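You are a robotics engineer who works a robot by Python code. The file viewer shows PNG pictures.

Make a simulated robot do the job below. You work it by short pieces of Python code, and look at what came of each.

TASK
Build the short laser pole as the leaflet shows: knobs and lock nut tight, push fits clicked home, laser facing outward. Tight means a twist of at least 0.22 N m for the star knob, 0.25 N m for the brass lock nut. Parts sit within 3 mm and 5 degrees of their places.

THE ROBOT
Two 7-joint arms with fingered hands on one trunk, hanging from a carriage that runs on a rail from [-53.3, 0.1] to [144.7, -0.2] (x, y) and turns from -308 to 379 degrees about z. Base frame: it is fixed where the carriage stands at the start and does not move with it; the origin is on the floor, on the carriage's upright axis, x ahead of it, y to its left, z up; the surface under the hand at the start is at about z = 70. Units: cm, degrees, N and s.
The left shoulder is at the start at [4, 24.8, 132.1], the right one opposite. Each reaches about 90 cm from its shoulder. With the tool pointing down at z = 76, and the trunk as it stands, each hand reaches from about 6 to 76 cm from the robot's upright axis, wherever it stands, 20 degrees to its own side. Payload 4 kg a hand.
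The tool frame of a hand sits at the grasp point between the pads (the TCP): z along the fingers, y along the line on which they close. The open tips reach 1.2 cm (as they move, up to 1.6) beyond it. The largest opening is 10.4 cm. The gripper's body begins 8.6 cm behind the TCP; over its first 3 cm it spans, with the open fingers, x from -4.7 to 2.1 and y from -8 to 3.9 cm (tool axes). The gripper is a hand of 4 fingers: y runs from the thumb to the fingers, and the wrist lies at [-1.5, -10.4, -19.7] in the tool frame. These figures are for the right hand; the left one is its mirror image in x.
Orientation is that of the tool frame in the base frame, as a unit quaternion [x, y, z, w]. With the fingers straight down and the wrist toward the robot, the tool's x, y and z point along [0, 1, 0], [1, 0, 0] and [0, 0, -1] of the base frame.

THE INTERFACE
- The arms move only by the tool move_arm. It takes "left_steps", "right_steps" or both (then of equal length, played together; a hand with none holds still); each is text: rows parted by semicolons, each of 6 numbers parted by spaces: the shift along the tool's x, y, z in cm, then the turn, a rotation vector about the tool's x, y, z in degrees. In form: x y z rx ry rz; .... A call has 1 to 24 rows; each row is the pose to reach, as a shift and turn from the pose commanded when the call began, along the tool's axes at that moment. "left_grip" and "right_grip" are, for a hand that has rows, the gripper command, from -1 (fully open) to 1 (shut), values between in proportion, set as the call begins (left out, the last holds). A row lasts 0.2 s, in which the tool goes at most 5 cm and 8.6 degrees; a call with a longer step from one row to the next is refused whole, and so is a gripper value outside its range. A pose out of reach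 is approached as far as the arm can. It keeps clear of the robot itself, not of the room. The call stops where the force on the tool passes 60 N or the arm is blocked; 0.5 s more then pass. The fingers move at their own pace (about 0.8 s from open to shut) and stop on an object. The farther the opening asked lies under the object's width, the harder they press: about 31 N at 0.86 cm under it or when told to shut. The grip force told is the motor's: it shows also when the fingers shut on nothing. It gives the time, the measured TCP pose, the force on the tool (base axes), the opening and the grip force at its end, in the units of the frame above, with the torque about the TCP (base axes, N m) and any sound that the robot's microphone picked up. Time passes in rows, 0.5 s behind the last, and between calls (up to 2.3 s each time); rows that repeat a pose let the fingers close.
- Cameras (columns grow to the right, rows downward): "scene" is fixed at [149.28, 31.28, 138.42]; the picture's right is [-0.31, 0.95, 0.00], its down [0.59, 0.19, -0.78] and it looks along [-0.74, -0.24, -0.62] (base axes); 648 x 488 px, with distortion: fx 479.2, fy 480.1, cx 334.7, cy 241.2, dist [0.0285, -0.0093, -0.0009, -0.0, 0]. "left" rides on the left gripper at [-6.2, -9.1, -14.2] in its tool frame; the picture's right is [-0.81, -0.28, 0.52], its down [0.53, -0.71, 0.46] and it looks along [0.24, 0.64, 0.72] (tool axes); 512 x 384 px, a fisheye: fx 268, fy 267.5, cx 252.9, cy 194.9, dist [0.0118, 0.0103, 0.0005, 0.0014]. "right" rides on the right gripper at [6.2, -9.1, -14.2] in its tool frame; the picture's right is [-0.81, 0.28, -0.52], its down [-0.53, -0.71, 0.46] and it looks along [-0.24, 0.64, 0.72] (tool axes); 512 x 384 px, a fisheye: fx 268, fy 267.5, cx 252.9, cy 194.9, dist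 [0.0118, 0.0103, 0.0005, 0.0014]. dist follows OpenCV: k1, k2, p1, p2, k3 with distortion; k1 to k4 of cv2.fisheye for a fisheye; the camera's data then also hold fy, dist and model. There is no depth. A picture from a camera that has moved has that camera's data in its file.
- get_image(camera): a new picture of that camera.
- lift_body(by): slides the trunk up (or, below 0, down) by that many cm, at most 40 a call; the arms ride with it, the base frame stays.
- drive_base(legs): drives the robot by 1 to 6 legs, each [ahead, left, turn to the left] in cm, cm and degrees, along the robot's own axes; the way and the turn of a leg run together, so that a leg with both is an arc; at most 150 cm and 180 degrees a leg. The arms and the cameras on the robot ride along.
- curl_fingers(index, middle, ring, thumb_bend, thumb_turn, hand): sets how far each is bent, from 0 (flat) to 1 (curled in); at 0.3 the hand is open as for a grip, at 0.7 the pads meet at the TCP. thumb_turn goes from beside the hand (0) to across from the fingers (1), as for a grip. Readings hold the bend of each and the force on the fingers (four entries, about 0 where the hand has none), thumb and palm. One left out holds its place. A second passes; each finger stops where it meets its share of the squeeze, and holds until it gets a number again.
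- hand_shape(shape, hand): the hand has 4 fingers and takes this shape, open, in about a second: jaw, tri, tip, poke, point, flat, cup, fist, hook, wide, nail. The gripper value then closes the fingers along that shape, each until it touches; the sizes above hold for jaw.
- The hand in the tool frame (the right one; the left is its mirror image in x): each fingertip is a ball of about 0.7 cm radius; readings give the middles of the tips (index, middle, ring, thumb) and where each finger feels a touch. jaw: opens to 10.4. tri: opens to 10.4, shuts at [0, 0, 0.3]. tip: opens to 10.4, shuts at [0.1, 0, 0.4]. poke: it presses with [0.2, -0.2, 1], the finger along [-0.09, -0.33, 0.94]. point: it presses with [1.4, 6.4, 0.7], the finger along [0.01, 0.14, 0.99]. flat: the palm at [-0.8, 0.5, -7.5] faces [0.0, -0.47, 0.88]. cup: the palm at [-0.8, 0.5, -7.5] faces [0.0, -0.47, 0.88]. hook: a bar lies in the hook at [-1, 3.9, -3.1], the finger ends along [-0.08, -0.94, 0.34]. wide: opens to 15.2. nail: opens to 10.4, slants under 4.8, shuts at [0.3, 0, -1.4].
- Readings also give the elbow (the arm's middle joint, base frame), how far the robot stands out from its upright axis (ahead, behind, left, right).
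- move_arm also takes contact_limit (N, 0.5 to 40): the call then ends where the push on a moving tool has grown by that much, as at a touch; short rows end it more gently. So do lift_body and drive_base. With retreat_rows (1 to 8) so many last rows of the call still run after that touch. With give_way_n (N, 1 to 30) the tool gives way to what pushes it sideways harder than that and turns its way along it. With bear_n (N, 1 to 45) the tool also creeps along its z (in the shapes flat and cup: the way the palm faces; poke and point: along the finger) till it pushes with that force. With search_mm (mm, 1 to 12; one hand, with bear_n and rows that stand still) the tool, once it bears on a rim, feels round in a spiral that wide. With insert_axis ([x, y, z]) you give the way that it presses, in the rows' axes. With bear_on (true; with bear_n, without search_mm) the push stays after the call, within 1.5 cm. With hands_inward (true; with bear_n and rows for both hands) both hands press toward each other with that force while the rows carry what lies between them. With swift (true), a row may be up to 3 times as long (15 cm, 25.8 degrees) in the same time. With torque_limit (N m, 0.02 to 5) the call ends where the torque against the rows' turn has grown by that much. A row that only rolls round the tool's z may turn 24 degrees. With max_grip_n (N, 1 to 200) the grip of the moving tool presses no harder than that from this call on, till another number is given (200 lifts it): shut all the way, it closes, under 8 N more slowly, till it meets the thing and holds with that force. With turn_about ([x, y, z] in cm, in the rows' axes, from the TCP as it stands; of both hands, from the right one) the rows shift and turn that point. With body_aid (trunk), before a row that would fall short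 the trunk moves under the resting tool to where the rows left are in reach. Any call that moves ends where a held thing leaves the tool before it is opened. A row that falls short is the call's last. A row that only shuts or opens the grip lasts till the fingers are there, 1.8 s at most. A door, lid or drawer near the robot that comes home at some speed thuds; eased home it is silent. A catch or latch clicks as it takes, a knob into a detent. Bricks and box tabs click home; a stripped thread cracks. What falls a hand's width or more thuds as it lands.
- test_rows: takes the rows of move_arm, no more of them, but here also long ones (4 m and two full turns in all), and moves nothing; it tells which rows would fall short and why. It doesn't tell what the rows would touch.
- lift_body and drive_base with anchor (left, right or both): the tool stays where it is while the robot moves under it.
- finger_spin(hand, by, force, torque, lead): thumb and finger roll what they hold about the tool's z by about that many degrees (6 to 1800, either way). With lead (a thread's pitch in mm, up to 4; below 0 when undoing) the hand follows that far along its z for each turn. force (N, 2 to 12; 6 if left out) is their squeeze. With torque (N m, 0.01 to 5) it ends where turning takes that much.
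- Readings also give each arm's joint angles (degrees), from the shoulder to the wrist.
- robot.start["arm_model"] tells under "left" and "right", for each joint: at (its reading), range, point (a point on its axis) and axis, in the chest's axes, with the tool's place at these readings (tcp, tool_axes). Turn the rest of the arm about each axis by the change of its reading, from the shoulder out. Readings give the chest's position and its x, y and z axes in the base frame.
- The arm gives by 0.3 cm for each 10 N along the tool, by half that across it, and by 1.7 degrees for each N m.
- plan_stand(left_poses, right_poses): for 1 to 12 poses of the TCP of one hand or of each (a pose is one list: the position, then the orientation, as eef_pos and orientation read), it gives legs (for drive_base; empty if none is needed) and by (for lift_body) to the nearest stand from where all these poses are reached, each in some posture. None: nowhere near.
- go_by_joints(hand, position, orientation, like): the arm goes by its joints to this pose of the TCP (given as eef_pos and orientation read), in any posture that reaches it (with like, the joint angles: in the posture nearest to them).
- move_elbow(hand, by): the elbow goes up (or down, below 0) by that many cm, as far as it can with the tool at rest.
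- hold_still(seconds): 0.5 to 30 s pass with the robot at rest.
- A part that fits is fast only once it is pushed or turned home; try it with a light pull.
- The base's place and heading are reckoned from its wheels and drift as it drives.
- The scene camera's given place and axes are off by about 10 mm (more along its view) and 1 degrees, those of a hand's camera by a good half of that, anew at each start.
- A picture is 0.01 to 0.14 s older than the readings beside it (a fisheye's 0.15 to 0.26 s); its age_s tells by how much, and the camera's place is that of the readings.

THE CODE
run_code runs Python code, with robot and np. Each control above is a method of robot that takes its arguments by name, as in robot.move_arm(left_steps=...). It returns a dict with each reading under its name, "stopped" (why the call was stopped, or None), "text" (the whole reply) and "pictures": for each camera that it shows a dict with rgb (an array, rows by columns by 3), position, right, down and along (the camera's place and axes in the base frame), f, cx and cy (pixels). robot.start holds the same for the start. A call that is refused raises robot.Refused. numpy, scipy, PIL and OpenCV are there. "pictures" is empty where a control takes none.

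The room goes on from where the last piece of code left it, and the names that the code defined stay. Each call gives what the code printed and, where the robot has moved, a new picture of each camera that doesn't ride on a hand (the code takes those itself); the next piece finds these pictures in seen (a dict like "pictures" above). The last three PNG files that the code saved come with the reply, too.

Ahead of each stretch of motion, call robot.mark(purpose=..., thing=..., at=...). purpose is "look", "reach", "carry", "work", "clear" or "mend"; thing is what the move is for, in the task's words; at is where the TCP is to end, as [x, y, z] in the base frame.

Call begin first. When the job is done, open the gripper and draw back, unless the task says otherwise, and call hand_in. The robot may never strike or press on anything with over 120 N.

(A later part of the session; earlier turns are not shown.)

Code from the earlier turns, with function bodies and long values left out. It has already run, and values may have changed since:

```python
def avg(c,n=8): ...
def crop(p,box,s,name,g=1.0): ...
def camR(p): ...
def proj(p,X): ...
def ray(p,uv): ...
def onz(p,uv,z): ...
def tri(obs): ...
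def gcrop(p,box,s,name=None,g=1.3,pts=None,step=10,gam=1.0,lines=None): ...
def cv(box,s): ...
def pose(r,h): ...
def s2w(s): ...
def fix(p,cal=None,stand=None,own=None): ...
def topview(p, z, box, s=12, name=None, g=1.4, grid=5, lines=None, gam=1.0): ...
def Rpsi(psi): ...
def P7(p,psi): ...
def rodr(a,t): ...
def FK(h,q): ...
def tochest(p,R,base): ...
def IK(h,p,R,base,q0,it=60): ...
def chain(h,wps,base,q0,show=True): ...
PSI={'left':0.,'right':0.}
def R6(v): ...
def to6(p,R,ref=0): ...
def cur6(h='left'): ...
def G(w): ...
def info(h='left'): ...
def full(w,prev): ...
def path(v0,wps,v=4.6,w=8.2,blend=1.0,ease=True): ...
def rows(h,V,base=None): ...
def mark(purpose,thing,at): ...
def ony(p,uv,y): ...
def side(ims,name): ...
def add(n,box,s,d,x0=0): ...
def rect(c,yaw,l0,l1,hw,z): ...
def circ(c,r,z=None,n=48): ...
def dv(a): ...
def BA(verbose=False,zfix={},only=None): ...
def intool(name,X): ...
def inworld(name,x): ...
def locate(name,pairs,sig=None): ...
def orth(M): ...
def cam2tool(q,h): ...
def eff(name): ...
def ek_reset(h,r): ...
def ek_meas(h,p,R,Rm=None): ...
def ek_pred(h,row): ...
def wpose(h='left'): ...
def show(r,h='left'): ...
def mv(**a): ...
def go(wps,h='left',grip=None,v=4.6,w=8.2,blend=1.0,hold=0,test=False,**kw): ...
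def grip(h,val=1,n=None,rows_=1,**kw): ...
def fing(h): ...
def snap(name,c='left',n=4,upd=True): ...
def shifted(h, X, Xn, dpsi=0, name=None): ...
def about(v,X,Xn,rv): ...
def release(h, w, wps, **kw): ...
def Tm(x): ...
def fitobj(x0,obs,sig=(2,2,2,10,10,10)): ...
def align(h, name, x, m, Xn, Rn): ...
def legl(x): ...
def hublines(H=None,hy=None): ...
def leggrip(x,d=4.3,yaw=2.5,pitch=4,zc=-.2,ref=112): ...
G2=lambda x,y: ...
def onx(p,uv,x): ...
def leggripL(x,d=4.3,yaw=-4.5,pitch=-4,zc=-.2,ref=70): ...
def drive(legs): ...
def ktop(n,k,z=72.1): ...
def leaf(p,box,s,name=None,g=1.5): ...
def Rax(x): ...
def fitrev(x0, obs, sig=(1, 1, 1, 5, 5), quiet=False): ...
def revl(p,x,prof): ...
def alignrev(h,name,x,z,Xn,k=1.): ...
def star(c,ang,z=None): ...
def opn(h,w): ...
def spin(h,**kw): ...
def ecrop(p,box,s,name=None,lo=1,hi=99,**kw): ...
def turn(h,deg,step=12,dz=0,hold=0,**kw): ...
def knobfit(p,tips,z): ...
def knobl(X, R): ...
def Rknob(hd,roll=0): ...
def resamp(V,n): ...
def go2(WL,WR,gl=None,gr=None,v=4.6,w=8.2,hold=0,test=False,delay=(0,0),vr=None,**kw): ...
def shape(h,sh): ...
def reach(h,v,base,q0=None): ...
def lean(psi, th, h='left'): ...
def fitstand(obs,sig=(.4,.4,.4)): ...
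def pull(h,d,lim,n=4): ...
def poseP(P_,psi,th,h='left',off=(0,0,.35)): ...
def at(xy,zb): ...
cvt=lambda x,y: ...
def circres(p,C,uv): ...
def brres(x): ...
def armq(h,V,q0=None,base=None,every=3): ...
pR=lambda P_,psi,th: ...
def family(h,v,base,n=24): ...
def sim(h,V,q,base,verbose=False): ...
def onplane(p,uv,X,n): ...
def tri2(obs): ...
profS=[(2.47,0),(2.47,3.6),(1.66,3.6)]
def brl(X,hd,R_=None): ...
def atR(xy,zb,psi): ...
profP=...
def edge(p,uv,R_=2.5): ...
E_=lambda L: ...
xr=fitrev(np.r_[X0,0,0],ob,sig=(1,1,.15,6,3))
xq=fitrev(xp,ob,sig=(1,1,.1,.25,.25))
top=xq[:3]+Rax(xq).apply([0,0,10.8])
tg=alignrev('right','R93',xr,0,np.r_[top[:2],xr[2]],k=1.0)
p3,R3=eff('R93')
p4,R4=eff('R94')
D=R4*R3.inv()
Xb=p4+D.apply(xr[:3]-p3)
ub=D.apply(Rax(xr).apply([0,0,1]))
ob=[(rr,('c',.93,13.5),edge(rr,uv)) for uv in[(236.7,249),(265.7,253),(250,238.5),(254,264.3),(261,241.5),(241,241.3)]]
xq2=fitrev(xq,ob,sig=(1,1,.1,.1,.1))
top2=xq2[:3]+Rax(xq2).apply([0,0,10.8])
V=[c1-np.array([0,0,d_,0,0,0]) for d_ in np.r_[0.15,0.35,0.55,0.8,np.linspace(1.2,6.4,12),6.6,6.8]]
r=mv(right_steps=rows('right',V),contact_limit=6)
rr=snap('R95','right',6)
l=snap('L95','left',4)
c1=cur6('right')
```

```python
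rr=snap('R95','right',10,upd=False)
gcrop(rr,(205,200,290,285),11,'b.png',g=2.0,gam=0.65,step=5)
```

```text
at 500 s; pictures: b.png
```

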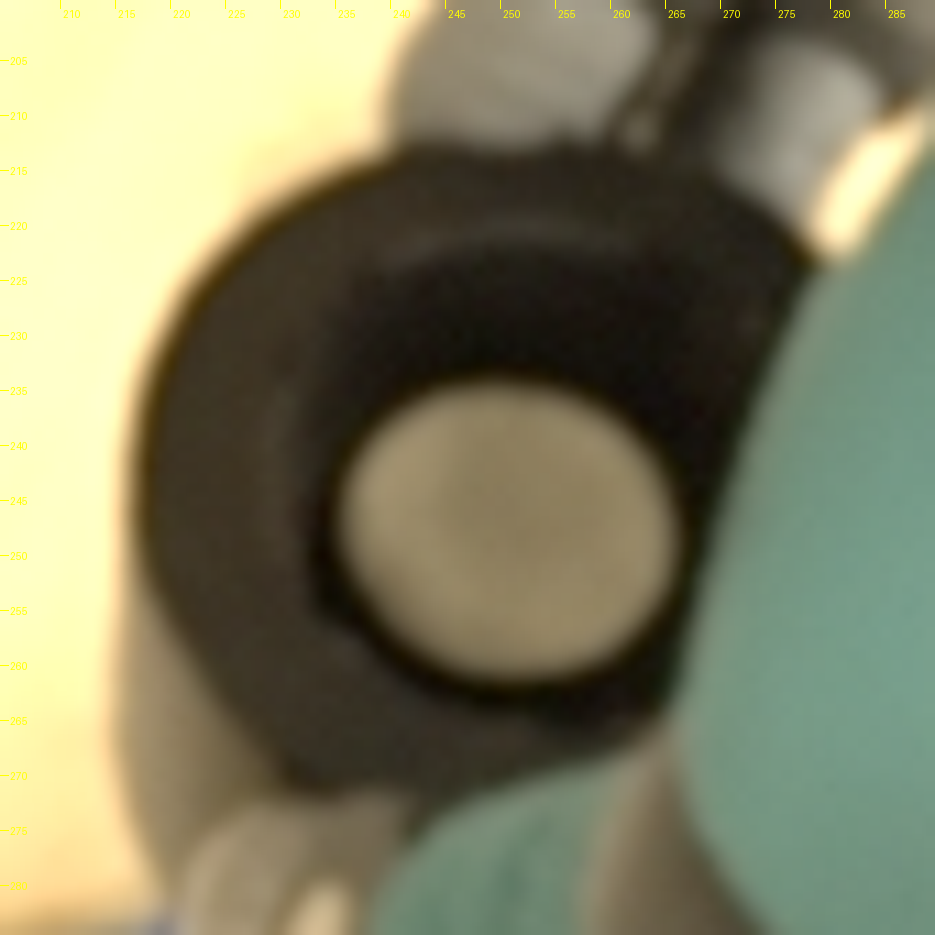

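```python
p5,R5=eff('R95'); D=R5*R3.inv(); Xb=p5+D.apply(xr[:3]-p3); print(Xb)
ob=[(rr,('c',2.47,3.6),uv) for uv in E_([(216.3,241),(221,226),(232,216.5),(274,219.3)])+[(219.5,257),(227,268)]]+[(rr,('c',1.66,3.6),uv) for uv in [(229.3,241),(250,220.5)]]+[(rr,('c',2.47,0),uv) for uv in E_([(214.3,266),(216.5,276)])]
xr5=fitrev(np.r_[Xb,0,0],ob,sig=(.3,.3,.1,4,1))
ob=[(rr,('c',.96,13.5),edge(rr,uv)) for uv in[(235.3,247),(266.2,248),(250,234),(251,261.7),(261.5,237.5),(240,237),(240,257.5),(262,257.5)]]
xq2=fitrev(xq,ob,sig=(1,1,.1,.1,.1)); top2=xq2[:3]+Rax(xq2).apply([0,0,10.8]); print(top2,top2-xr5[:3])
gcrop(rr,(205,200,290,285),11,'b.png',g=2.0,gam=0.65,step=5,lines=revl(rr,xr5,profS)+revl(rr,xq2,[(.96,13.5)]))
```

```text
[61.55 17.34 98.67]
fit [61.57 17.29 98.71 -2.46  0.64] sd [0.08 0.04 0.09 0.68 0.86] res px [-0.1 -0.   0.2  0.1  0.1 -0.5  0.5 -0.7 -0.1  0.1]
fit [61.55 17.23 88.07 -0.05  0.1 ] sd [0.06 0.03 0.09 0.1  0.1 ] res px [-0.2 -0.1 -0.1 -0.2 -0.2 -0.2 -0.  -0.2]
[61.57 17.24 98.87] [ 0.   -0.05  0.16]
at 500 s; pictures: b.png
```

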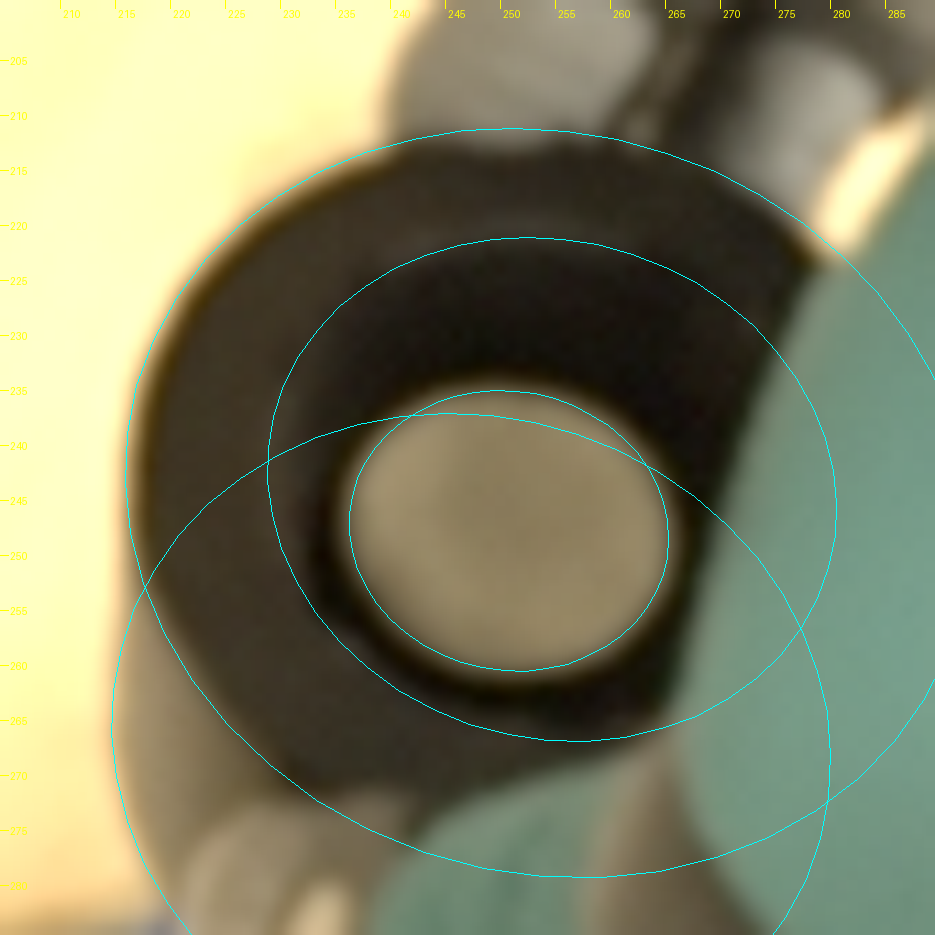

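```python
tg=alignrev('right','R95',xr5,0,np.r_[top2[:2]+[0,-0.03],xr5[2]],k=0.7); print(tg-cur6('right'))
dn=xr5[2]-92.45
V=[tg]+[tg-np.array([0,0,d_,0,0,0]) for d_ in np.r_[0.15,0.35,0.6,np.linspace(1.0,dn-.4,12),dn-.2,dn]]
r=mv(right_steps=rows('right',V),contact_limit=7); show(r,'right'); fing('right')
rr=snap('R96','right',6); s=snap('S96','scene',6); l=snap('L96','left',4); c1=cur6('right'); print(c1)
gcrop(rr,(170,120,340,360),4,'b.png',g=1.6,gam=0.7,step=10)
gcrop(s,(370,90,470,180),9,'a.png',g=1.4,gam=0.8,step=10)
```

```text
[-0.02 -0.17 -0.01 -0.06  1.72 -0.43]
t 504.9 stop: stopped in row 18 (right hand): the force on the tool changed by as much as was asked; the commanded pose now lies on the row's line, as far along as the tool got | est [ 61.38  17.04  95.97 172.88 -24.87   2.69] meas [ 61.38  17.04  95.97 172.88 -24.87   2.69] F [-0.5, -0.1, 1.5] T [-0.02, 0.0, -0.03] w 4.23 gf 14.3
    {'stopped in row 18 (right hand)': "the force on the tool changed by as much as was asked; the commanded pose now lies on the row's line, as far along as the tool got"}
   tips [[0.91, 2.47, 0.27], [-0.84, 2.66, 0.22], [-2.43, -0.36, -6.46], [0.1, -3.01, 0.41]] ff [6.2, 7.5, 0.1, 0.0, 13.2, 0.0] touch [[0.87, 2.14, 0.35], [-0.72, 2.27, 0.32], None, [-0.01, -2.52, 0.21]]
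[ 61.29  17.11  95.98 172.89 -24.86   2.7 ]
at 505 s; pictures: scene, b.png, a.png
```

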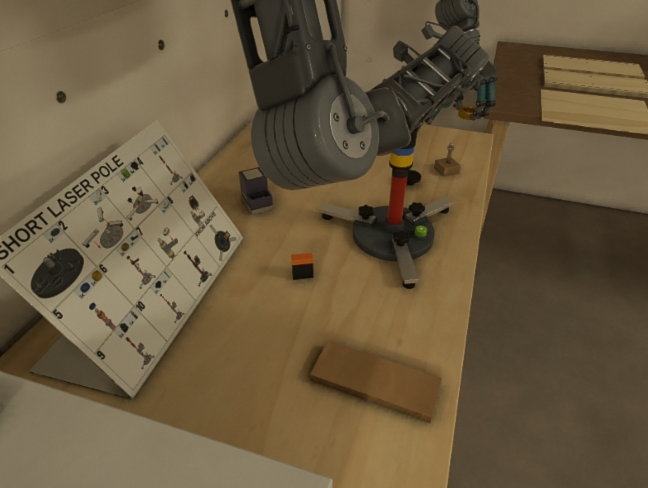

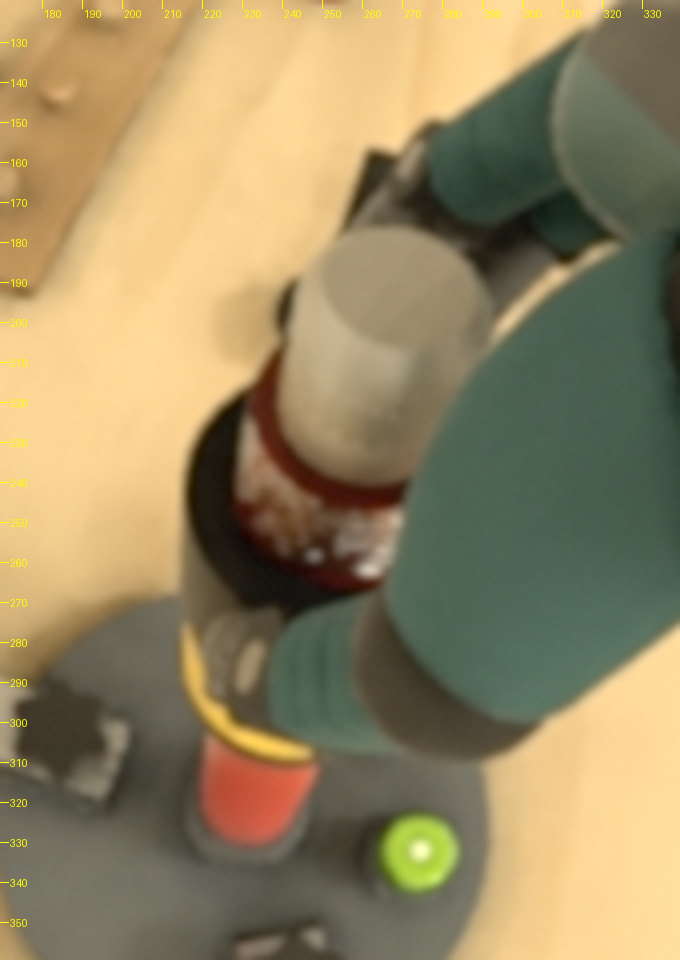

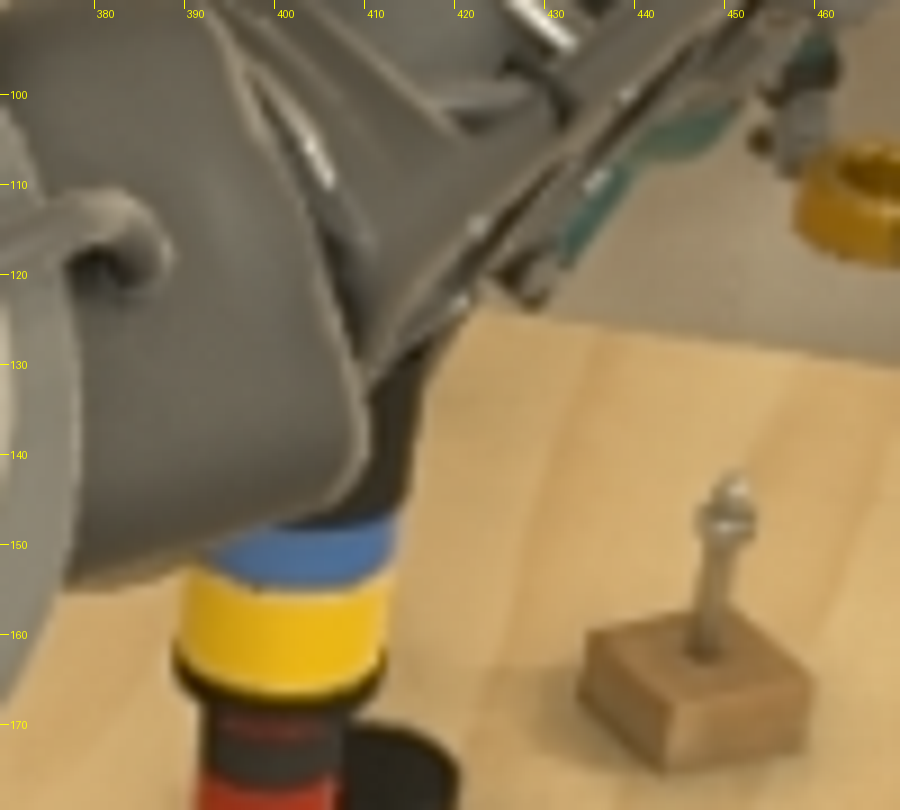

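```python
rr=snap('R96','right',10,upd=False)
gcrop(rr,(240,140,300,215),12,'b.png',g=1.6,gam=0.7,step=5)
sp_=onz(rr,np.array([(268,191)]),101.6); hb_=onz(rr,np.array([(231.3,318.5)]),73.9); vi_=onz(rr,np.array([(274.7,332)]),73.65); cn=onz(rr,np.array([(261.7,157.3)]),94.15)
print(sp_,hb_,vi_,cn)
ax_=sp_[:2]+(hb_[:2]-sp_[:2])*.27; d=cn[:2]-ax_; print(np.linalg.norm(d),np.degrees(np.arctan2(d[1],d[0]))%360-np.degrees(np.arctan2(1.4,10.7)))
d=vi_[:2]-hb_[:2]; print(np.degrees(np.arctan2(d[1],d[0])))
```

```text
[ 61.45  17.31 101.6 ] [61.24 17.21 73.9 ] [61.99 23.5  73.65] [50.85 16.7  94.15]
10.565525101426394 175.72996765002839
83.14548872893785
at 505 s; pictures: b.png
```

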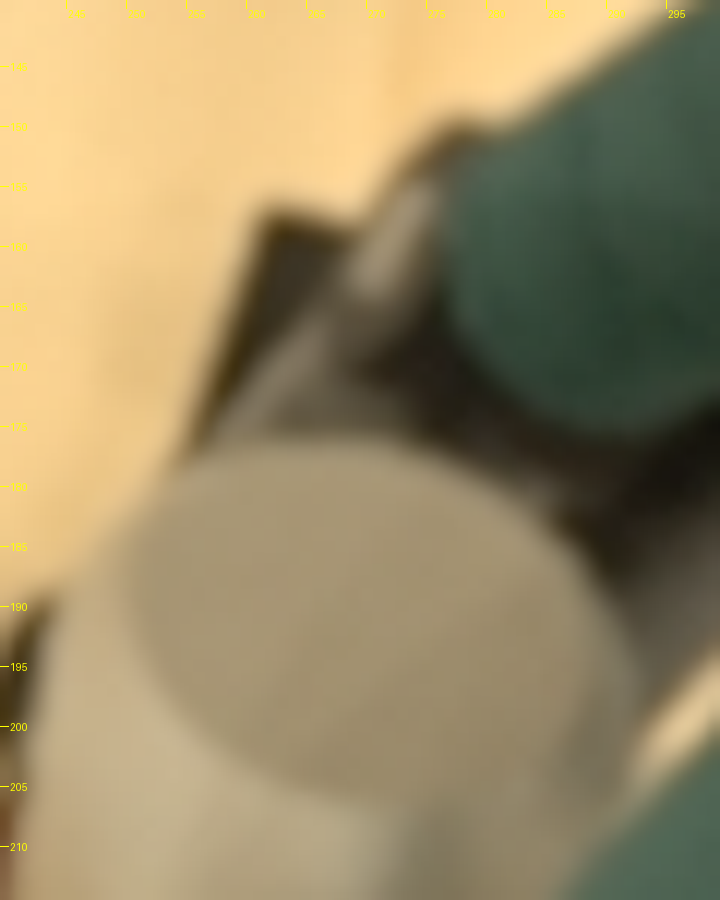

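```python
c0=cur6('right'); mark('clear','bracket',[92,10,90])
WR=[np.r_[c0[:3]+[1.2,7.5,3],c0[3:]],np.r_[76,26,98,lean(165,18,'right')],[93,10,88,150,0,0]]
t=go(WR,'right',test=True)
if 'every row' in t:
    r=opn('right',6.6)
    r=go(WR,'right',blend=.8)
    print(r['right_joint angles'],r['right_elbow'],r['left_joint angles'],r['left_elbow'])
PO=np.array([61.52,17.2])
for ps in (40,10,-20):
    print(ps); go([[48,24,103,ps,0,0],np.r_[PO,104,ps,0,0],np.r_[PO,98,ps,0,0],np.r_[PO,98,-150,0,0]],'left',test=True)
armq('left',path(cur6('left'),[[48,24,103,20,0,0],np.r_[PO,104,20,0,0],np.r_[PO,98,20,0,0],np.r_[PO,98,-150,0,0]]));
```

```text
11 rows: every row is in reach
t 506.1 stop: None | est [ 61.31  17.09  95.91 172.89 -24.87   2.64] meas [ 61.34  17.05  95.8  172.88 -24.88   2.53] F [-0.02, -0.23, 0.84] T [0.0, 0.0, -0.01] w 6.55 gf 0.1
t 508.9 stop: None | est [ 93.11  10.06  88.14 150.09   0.01  -0.22] meas [ 93.26  10.07  88.19 150.12   0.07  -0.35] F [-0.3, -0.5, 0.1] T [0.02, 0.02, 0.0] w 6.54 gf 0.1
[-45.1, 77.6, -37.0, 125.6, -28.8, -11.0, 47.5] [124.11, -2.02, 135.14] [4.3, 86.6, -68.4, 118.1, -23.4, -10.3, 78.0] [11.22, 6.98, 138.56]
40
32 rows: left hand would fall short: row 3, 4, 5, 6, 7, 8, 22, 23, 24 (row 3: joint 4 at its end (1 is at the shoulder); short by 0.5 cm and 0.0 degrees; another posture of the arm reaches the last pose; with body_aid the robot looks for a place from which the rows are in reach)
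10
29 rows: left hand would fall short: row 5, 6, 7, 8, 22, 23, 24 (row 5: joint 4 at its end (1 is at the shoulder); short by 0.8 cm and 0.0 degrees; another posture of the arm reaches the last pose; with body_aid the robot looks for a place from which the rows are in reach)
-20
29 rows: left hand would fall short: row 22, 23, 24 (row 22: the arm would meet the robot's body; short by 0.0 cm and 48.0 degrees; another posture of the arm reaches the last pose; with body_aid the robot looks for a place from which the rows are in reach)
[37. 27. 92. 47.  0.  0.] q [  9.  88. -71. 122.  -7. -10.  59.] err 0.0 el [ 11.   7. 139.]
[ 46.  24. 101.  25.   0.   0.] q [ 15.  90. -68. 140.  47. -22.  -3.] err 0.0 el [ 11.   7. 141.]
[ 50.  23. 103.  21.   0.   0.] q [ 15.  86. -66. 143.  43. -30.  -1.] err 2.7 el [ 11.   7. 139.]
[ 54.  21. 103.  20.   0.   0.] q [ 13.  80. -67. 143.  33. -38.   7.] err 7.2 el [ 12.   8. 135.]
[ 58.  19. 104.  20.   0.   0.] q [ 10.  71. -68. 143.  24. -47.  12.] err 9.4 el [ 14.   8. 130.]
[ 61.  17. 102.  20.   0.   0.] q [  7.  61. -71. 143.  16. -52.  13.] err 4.6 el [ 16.   8. 125.]
[62. 17. 98.  6.  0.  0.] q [ 13.  59. -75. 139.  29. -47.  -6.] err 0.0 el [ 17.  10. 124.]
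[ 62.  17.  98. -18.   0.   0.] q [ 24.  56. -79. 135.  54. -52. -37.] err 0.0 el [ 18.  14. 124.]
[ 62.  17.  98. -42.   0.   0.] q [ 30.  49. -80. 129.  69. -64. -61.] err 0.0 el [ 21.  17. 123.]
[ 62.  17.  98. -66.   0.   0.] q [ 37.  42. -85. 124.  77. -77. -79.] err 0.0 el [ 24.  21. 122.]
[ 62.  17.  98. -90.   0.   0.] q [ 47.  34. -94. 119.  82. -86. -93.] err 0.0 el [ 28.  25. 123.]
[  62.   17.   98. -114.    0.    0.] q [  57.   25. -105.  116.   85.  -91. -107.] err 0.0 el [ 33.  30. 126.]
[  62.   17.   98. -138.    0.    0.] q [  65.   15. -114.  115.   87.  -93. -120.] err 0.0 el [ 38.  33. 128.]
[  62.   17.   98. -150.    0.    0.] q [  69.   10. -119.  116.   86.  -94. -126.] err 0.0 el [ 41.  34. 130.]
at 509 s; pictures: scene
```

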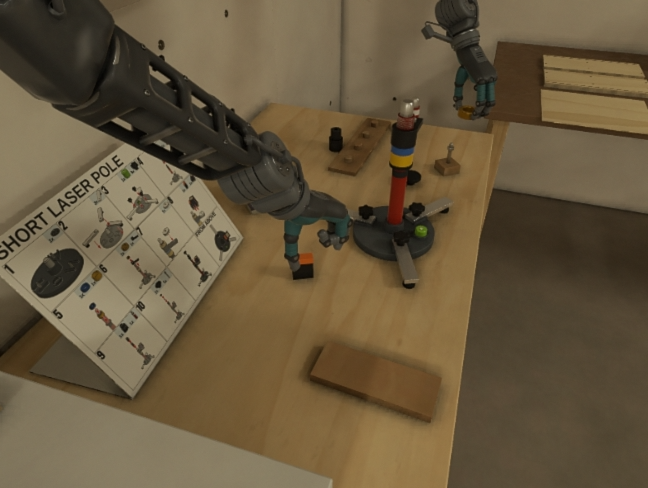

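```python
mark('carry','brass lock nut',[61.5,17.2,98.3])
r=robot.lift_body(by=8)
for h in('left','right'): ek_reset(h,r); show(r,h)
W=[[50,23,104.5,55,0,0],[59,18.3,105,58,0,0],np.r_[PO,104,60,0,0]]
for ps in (60,90):
    go(W+[np.r_[PO,104,ps,0,0],np.r_[PO,98,ps,0,0],np.r_[PO,98,-150,0,0]],'left',test=True)
t=go(W,'left',test=True)
if 'every row' in t:
    r=go(W,'left',hold=3,v=4); fing('left'); print(r['left_joint angles'],r['left_elbow'])
    l=snap('L97','left',6); s=snap('S97','scene',6); c1=cur6('left'); print(c1)
    x0=np.r_[c1[:2],c1[2]-1.44,0,0]; xp=np.r_[PO,88.05,0,0]
    profN=[(2.42,0),(2.42,1.6),(1.58,1.6),(1.58,0)]
    gcrop(l,(205,205,335,335),7.5,'b.png',g=1.5,gam=0.8,step=5,lines=revl(l,x0,profN)+revl(l,xp,profP[1:]))
    gcrop(s,(380,65,440,150),11,'a.png',g=1.4,step=5,lines=revl(s,x0,profN[:2])+revl(s,xp,profP[1:])+[proj(s,q) for q in brl(np.r_[PO,92.8],174)])
```

```text
t 510.4 stop: None | est [34.91 27.81 98.12 50.65  0.15  0.07] meas [34.91 27.81 98.12 50.65  0.15  0.07] F [0.7, -0.2, -1.8] T [0.01, 0.02, 0.01] w 3.95 gf 13.9
t 510.4 stop: None | est [ 93.33  10.11  96.18 150.12  -0.03  -0.41] meas [ 93.33  10.11  96.18 150.12  -0.03  -0.41] F [0.1, 0.3, -0.2] T [0.0, 0.02, 0.0] w 6.54 gf 0.0
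34 rows: left hand would fall short: row 22, 23, 24 (row 22: the arm would meet the robot's body; short by 0.0 cm and 39.0 degrees; another posture of the arm reaches the last pose; with body_aid the robot looks for a place from which the rows are in reach)
41 rows: left hand would fall short: row 22, 23, 24 (row 22: the arm would meet the robot's body; short by 0.0 cm and 39.0 degrees; another posture of the arm reaches the last pose; with body_aid the robot looks for a place from which the rows are in reach)
8 rows: every row is in reach
t 513.0 stop: None | est [ 61.44  17.1  103.94  59.85   0.09  -0.02] meas [ 61.4   17.08 103.91  59.89   0.08  -0.14] F [0.64, -0.11, -1.33] T [0.0, -0.02, -0.02] w 4.03 gf 14.3
   tips [[-0.88, 2.55, 0.37], [0.86, 2.74, 0.32], [2.5, -0.33, -6.56], [-0.08, -3.06, 0.33]] ff [6.7, 6.9, 0.1, 0.0, 13.3, 0.1] touch [[-0.8, 2.07, 0.3], [0.82, 2.19, 0.37], None, [0.0, -2.57, 0.34]]
[-2.8, 51.1, -78.4, 138.8, -25.5, -67.3, 60.7] [19.87, 4.85, 127.61]
[ 61.41  17.19 103.95  59.87   0.04  -0.01]
at 513 s; pictures: scene, b.png, a.png
```

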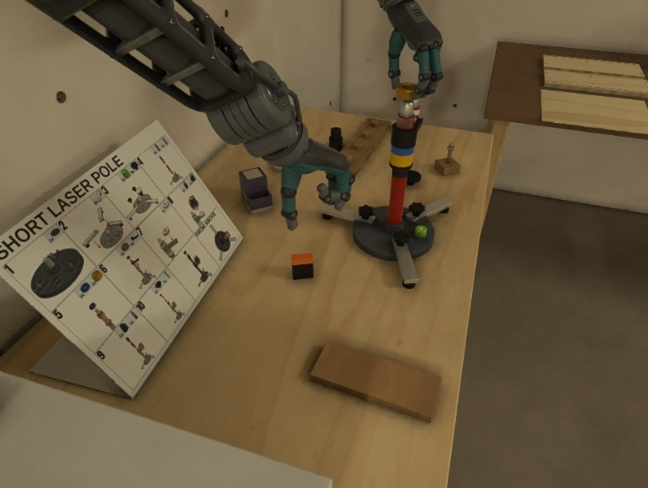

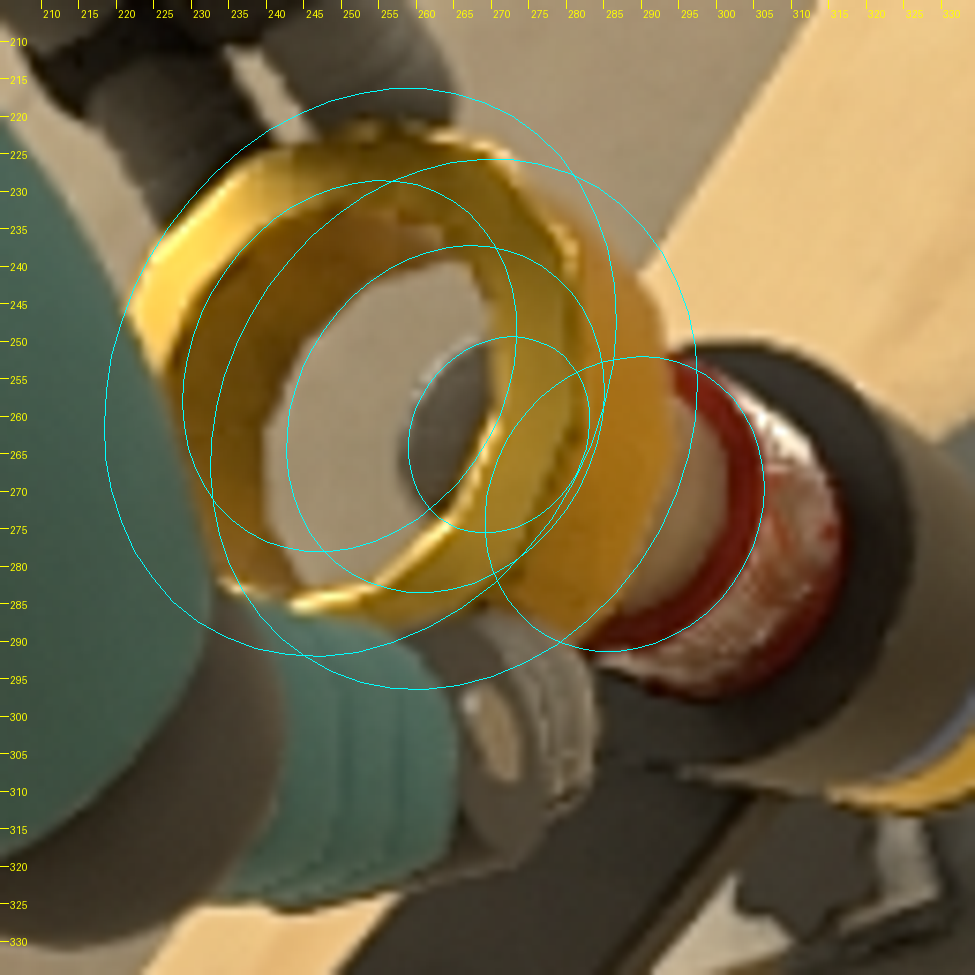

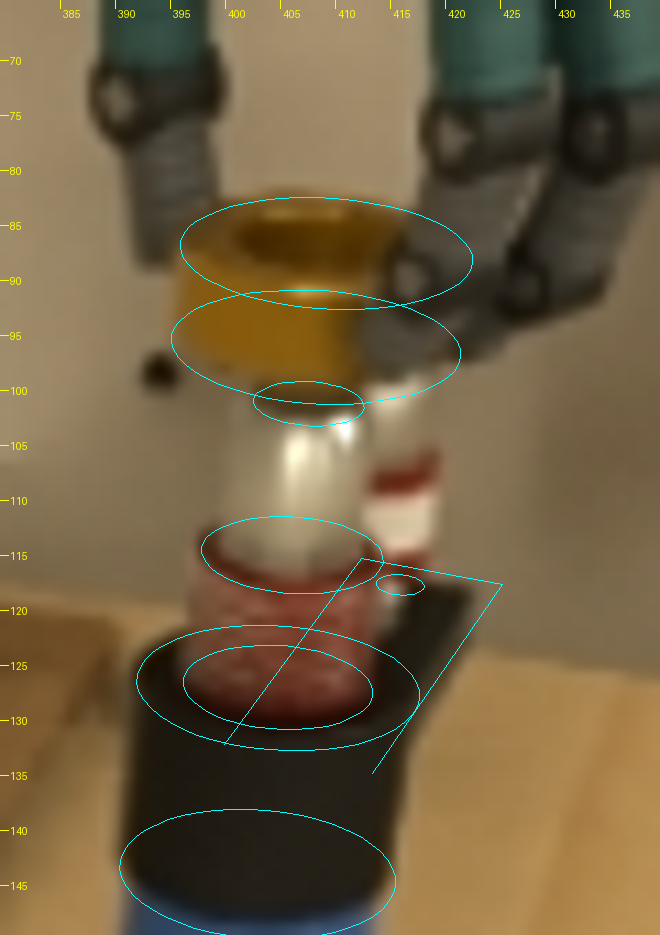

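```python
El=lambda L:[edge(l,uv,1.5) for uv in L]
ob=[(l,('c',1.64,1.6),uv) for uv in [(227.8,252),(243,232.5),(257,232),(269.7,252),(269.7,260),(262,275.7),(247,284)]]+[(l,('c',1.64,0),uv) for uv in El([(239.5,265),(245,249),(255,241),(264,239.3),(243,281)])]
ob+=[(l,('c',2.42,1.55),uv) for uv in [(221.3,246),(238,225),(255,220.8),(271,224),(281,238),(282,256)]]+[(l,('c',2.4,0.05),uv) for uv in [(293.5,250),(293.7,262),(286,285)]]
ob+=[(s,('s',2.38),(395.2,92)),(s,('c',2.4,1.6),(408,82))]
xr=fitrev(x0,ob,sig=(1,1,.2,6,6))
ob=[(l,('c',.96,13.5),uv) for uv in El([(257.7,264),(260.5,255),(267,249.7),(260,272.5)])]+[(l,('c',1.58,10.8),uv) for uv in [(297,252.5),(305,262),(305.5,275),(298,287),(288,291.3)]]+[(l,('c',1.24,10.8),uv) for uv in [(301.3,270),(297,281),(290,286)]]+[(l,('c',1.58,8.35),uv) for uv in [(316.8,278),(310,293),(298,297.3)]]
xq=fitrev(xp,ob,sig=(1,1,.15,.2,.2)); top=xq[:3]+Rax(xq).apply([0,0,10.8]); print(top,top-xr[:3])
gcrop(l,(205,205,335,335),7.5,'b.png',g=1.5,gam=0.8,step=5,lines=revl(l,xr,[(2.42,1.55),(1.64,1.6),(1.64,0),(2.4,0)])+revl(l,xq,profP[1:]))
```

```text
fit [ 61.16  17.09 102.65  -0.83  -2.7 ] sd [0.02 0.05 0.06 0.53 0.63] res px [ 0.6 -1.  -0.2  0.7 -0.  -0.5 -0.2 -0.6 -0.3  0.2  0.1 -0.2  0.5 -0.4  0.8 -0.9 -0.5  0.8 -0.3  0.5 -0.4  0.1  0.3]
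fit [61.5  17.16 88.17 -0.08  0.03] sd [0.04 0.06 0.1  0.2  0.19] res px [-0.2 -0.3  0.9  0.2 -0.8 -0.2 -0.1 -0.2  0.2  0.6  0.6  0.5 -0.1 -1.1 -0.8]
[61.51 17.17 98.97] [ 0.35  0.08 -3.67]
at 513 s; pictures: b.png
```

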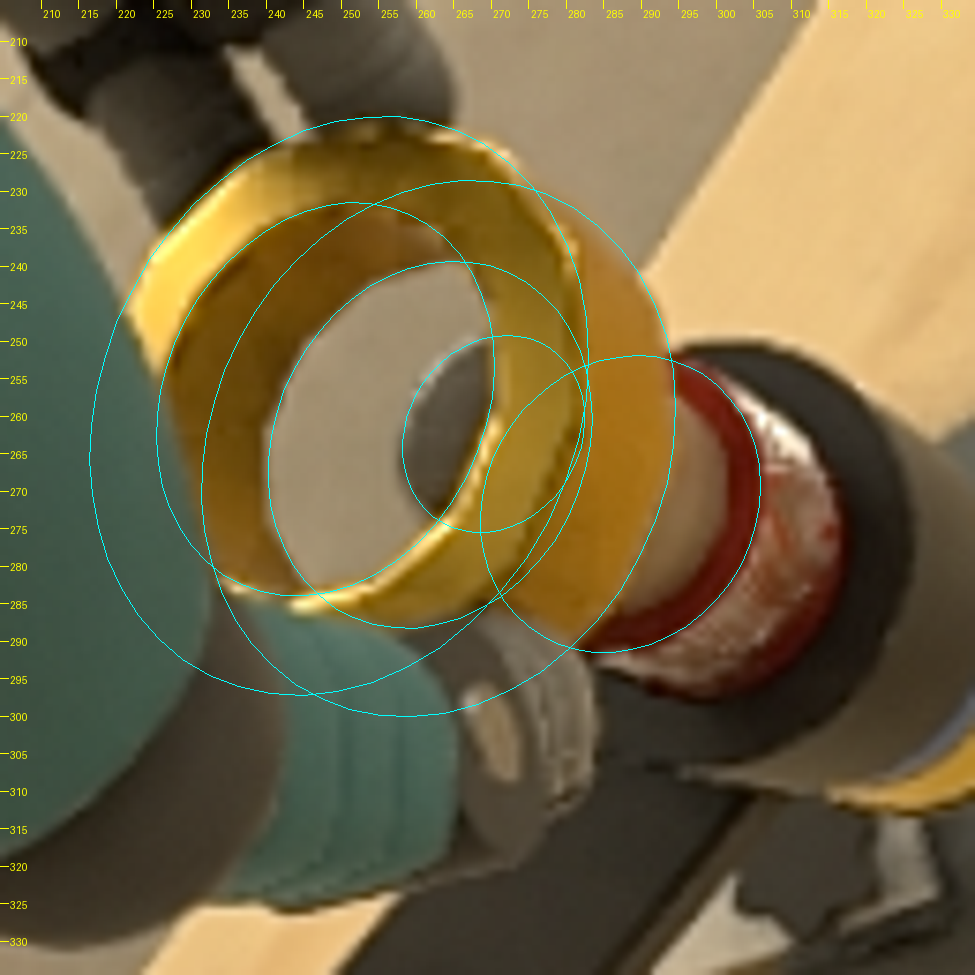

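```python
tg=alignrev('left','L97',xr,0,np.r_[top[:2],xr[2]],k=0.6); print(tg-cur6('left'))
V=[tg]+[tg-np.array([0,0,d_,0,0,0]) for d_ in (0.35,0.8,1.3,1.8,2.3,2.75,3.1,3.25,3.25)]
r=mv(left_steps=rows('left',V),contact_limit=3); show(r,'left'); fing('left')
l=snap('L98','left',8); s=snap('S98','scene',6); c1=cur6('left'); print(c1)
pa,Ra=eff('L97'); pb,Rb=eff('L98'); D=Rb*Ra.inv(); xr8=np.r_[pb+D.apply(xr[:3]-pa),np.degrees((D*Rax(xr)).as_rotvec()[:2])]; print(xr8)
gcrop(l,(210,205,315,310),9,'b.png',g=1.5,gam=0.8,step=5)
gcrop(l,(210,205,315,310),9,'c.png',g=1.5,gam=0.8,step=5,lines=revl(l,xr8,[(1.64,1.6),(1.64,0),(2.4,0)])+revl(l,xq,profP[1:]+[(1.58,8.35)]))
gcrop(s,(380,85,430,135),16,'a.png',g=1.4,step=5)
```

```text
[ 0.39  0.07 -0.01 -0.    0.5   1.62]
t 515.2 stop: None | est [ 61.83  17.31 100.69  59.95   0.54   1.56] meas [ 61.9   17.38 100.68  60.11   0.49   1.41] F [0.0, 0.0, -1.1] T [-0.01, -0.01, -0.03] w 4.03 gf 13.9
   tips [[-0.88, 2.55, 0.37], [0.86, 2.74, 0.32], [2.5, -0.33, -6.56], [-0.08, -3.06, 0.33]] ff [6.8, 6.9, 0.1, 0.1, 13.3, 0.1] touch [[-0.76, 2.08, 0.26], [0.74, 2.17, 0.47], None, [-0.02, -2.57, 0.3]]
[ 61.87  17.35 100.72  60.     0.57   1.54]
[61.58 17.26 99.42 -0.3  -1.15]
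at 515 s; pictures: scene, b.png, c.png, a.png
```

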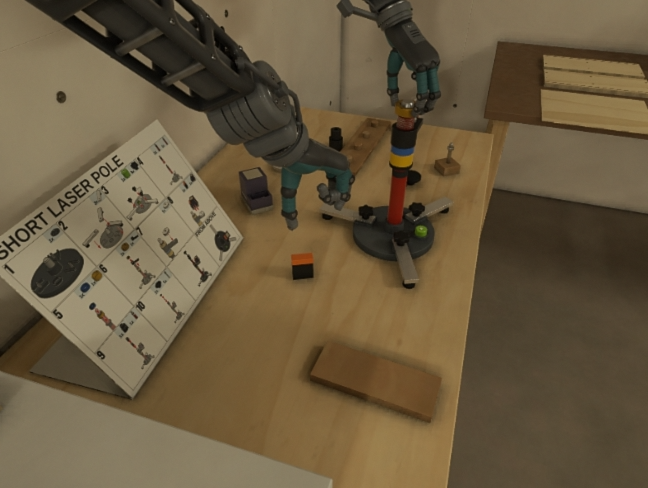

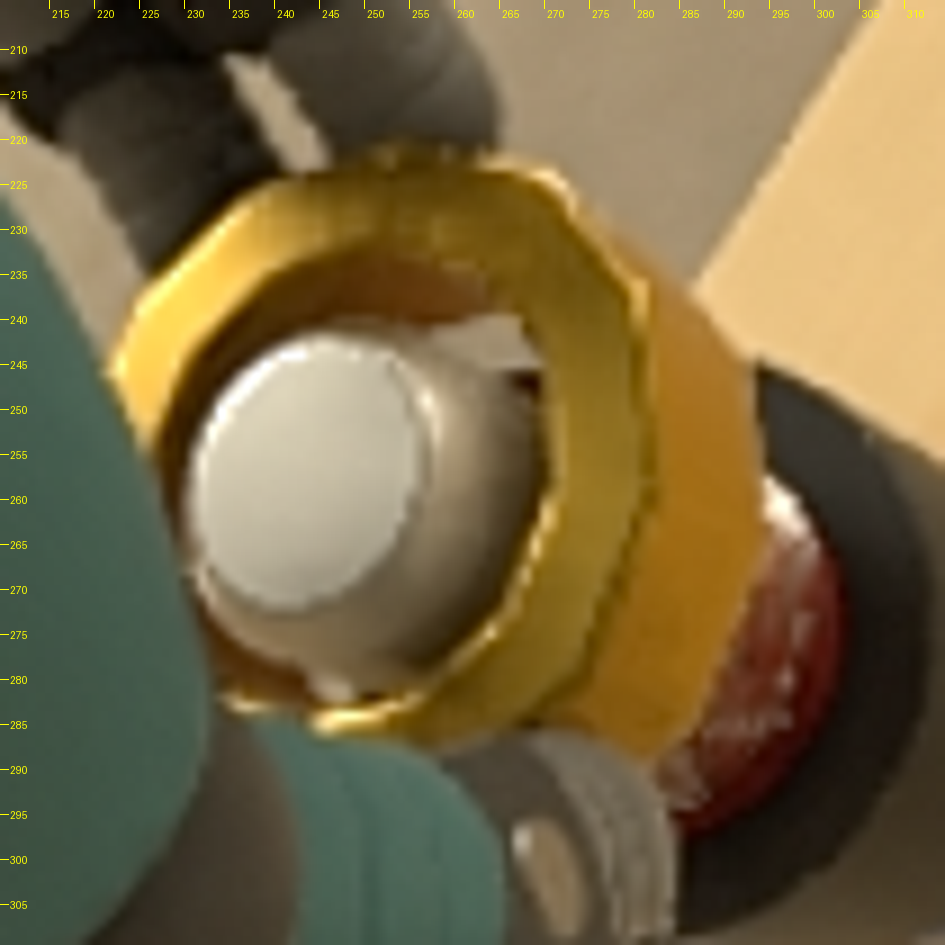

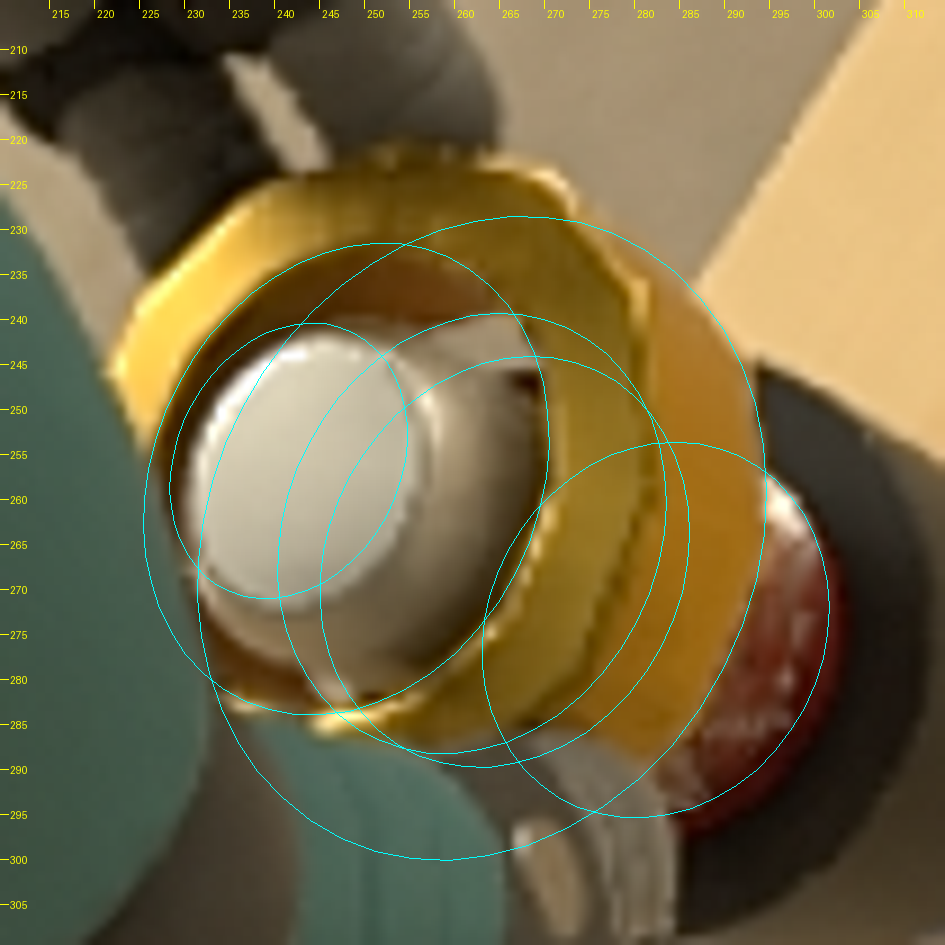

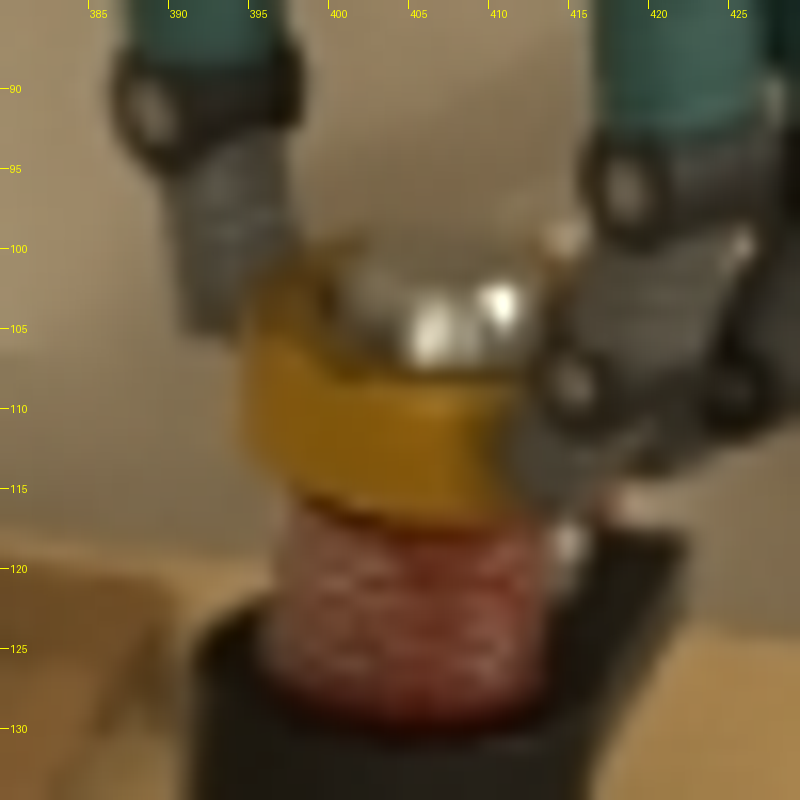

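```python
ob=[(l,('c',.96,13.5),uv) for uv in El([(230.7,258),(236,246),(246,241.7),(257,255),(252,268),(241,272.3)])]+[(l,('c',1.58,8.35),uv) for uv in [(303.5,273),(298,288),(287,296.5)]]+[(l,('c',1.58,10.8),(268,245.7))]
xq8=fitrev(xq,ob,sig=(1,1,.1,.1,.1)); top=xq8[:3]+Rax(xq8).apply([0,0,10.8]); d=top-xr8[:3]; print(top,d)
d=np.r_[d[0],(d[1]-0.26)/2]
tg=c1+np.r_[d,0,0,0,0]
V=[tg]+[tg-np.array([0,0,d_,0,0,0]) for d_ in np.r_[0.15,0.35,0.55,0.8,np.arange(1.1,3.2,.3)]]
r=mv(left_steps=rows('left',V),contact_limit=5); show(r,'left'); fing('left')
l=snap('L99','left',8,upd=False); s=snap('S99','scene',6); c1=cur6('left'); print(c1)
gcrop(l,(200,195,315,310),8,'b.png',g=1.5,gam=0.8,step=5)
gcrop(s,(380,90,430,140),16,'a.png',g=1.4,step=5)
```

```text
fit [61.49 17.04 88.07 -0.11  0.05] sd [0.03 0.05 0.07 0.1  0.1 ] res px [ 0.6  0.3  0.4  0.2  1.2  1.1 -0.1  0.2 -0.7  0.4]
[61.5  17.06 98.87] [-0.07 -0.2  -0.55]
t 518.2 stop: stopped in row 13 (left hand): the force on the tool changed by as much as was asked; the commanded pose now lies on the row's line, as far along as the tool got | est [61.92 17.19 98.48 60.22  0.63  1.49] meas [61.92 17.19 98.48 60.22  0.63  1.49] F [0.5, -0.3, 0.1] T [0.02, -0.02, 0.02] w 3.9 gf 13.8
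    {'stopped in row 13 (left hand)': "the force on the tool changed by as much as was asked; the commanded pose now lies on the row's line, as far along as the tool got"}
   tips [[-0.9, 2.58, 0.36], [0.86, 2.74, 0.32], [2.5, -0.33, -6.56], [-0.08, -3.06, 0.33]] ff [6.8, 7.4, 0.0, 0.0, 13.3, 0.1] touch [[-0.76, 2.07, 0.44], [0.76, 2.26, 0.36], None, [0.01, -2.44, 0.44]]
[61.92 17.19 98.48 60.22  0.63  1.49]
at 518 s; pictures: scene, b.png, a.png
```

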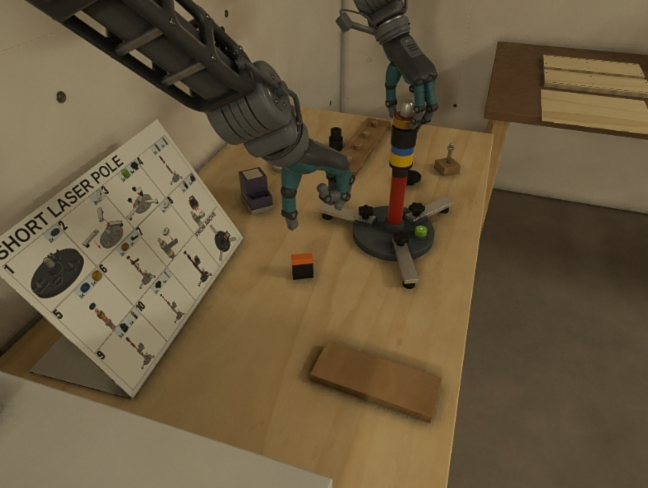

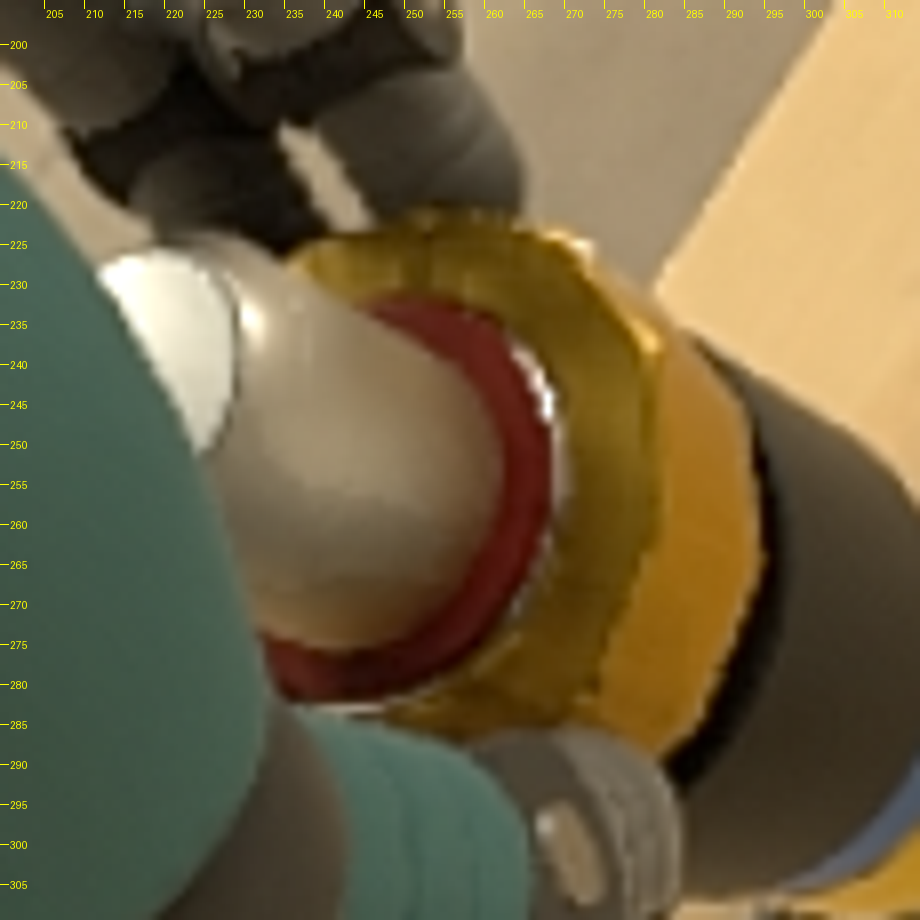

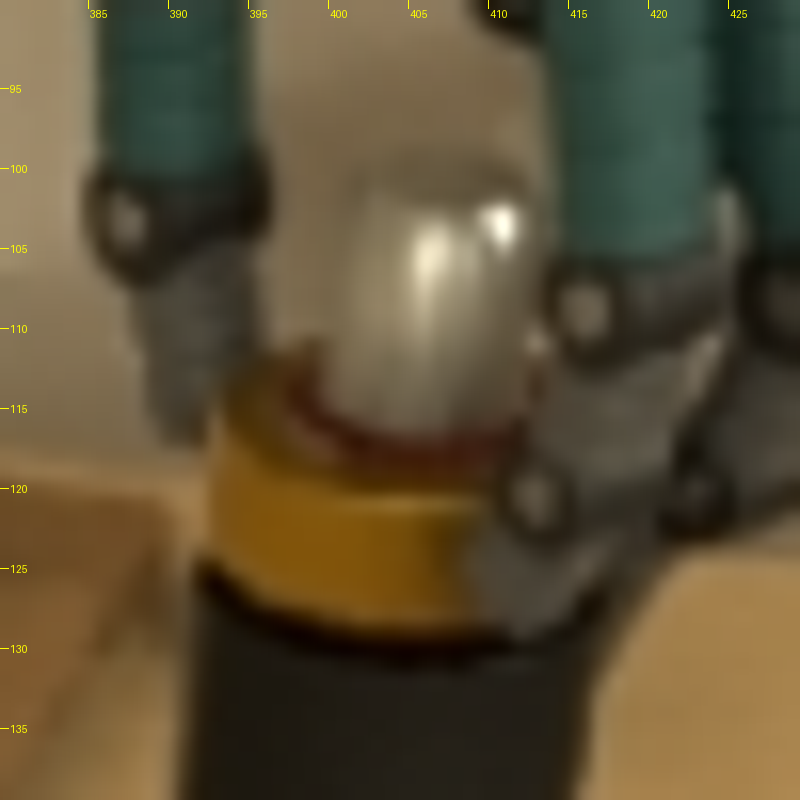

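```python
mark('work','brass lock nut',[61.6,17.1,98.0])
pa,Ra=eff('L98'); nT=Ra.inv().apply(xr8[:3]+[0,0,.8]-pa); print(nT)
c=cur6('left'); Xn=c[:3]+R6(c).apply(nT); print(Xn)
V=[]
for k in range(1,21):
    f_=min(1,k/6); v=np.r_[0,0,0,c[3]-8.15*k,c[4]*(1-f_),c[5]*(1-f_)]
    v[:3]=Xn-[0,0,0.08+0.1*k/20]-R6(v).apply(nT); V.append(v)
print(robot.test_rows(left_steps=rows('left',V))['text'].split('\n')[0])
r=mv(left_steps=rows('left',V),torque_limit=0.12); PSI['left']=V[-1][3]; show(r,'left'); fing('left'); print(r['left_joint angles'],r['left_elbow'])
s=snap('S100','scene',6); l=snap('L100','left',4,upd=False)
gcrop(s,(380,90,430,140),16,'a.png',g=1.4,step=5); gcrop(l,(180,160,400,360),4.5,'b.png',g=1.5,gam=0.8,step=10)
```

```text
[ 0.19 -0.22  0.51]
[61.63 17.09 97.98]
every row is in reach
t 522.6 stop: None | est [  61.42   17.     98.31 -102.88   -0.04    0.2 ] meas [  61.44   17.06   98.31 -102.95   -0.08    0.35] F [0.2, 1.6, -0.4] T [0.04, -0.02, -0.01] w 3.91 gf 14.0
   tips [[-0.9, 2.58, 0.36], [0.81, 2.56, 0.4], [2.5, -0.33, -6.56], [-0.08, -3.06, 0.33]] ff [6.6, 7.2, 0.0, 0.1, 14.5, 0.0] touch [[-0.68, 1.95, 0.42], [0.75, 2.24, 0.41], None, [0.02, -2.61, 0.33]]
[68.7, 17.8, -126.3, 107.2, 95.2, -63.3, -105.8] [36.36, 33.49, 137.59]
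at 523 s; pictures: scene, a.png, b.png
```

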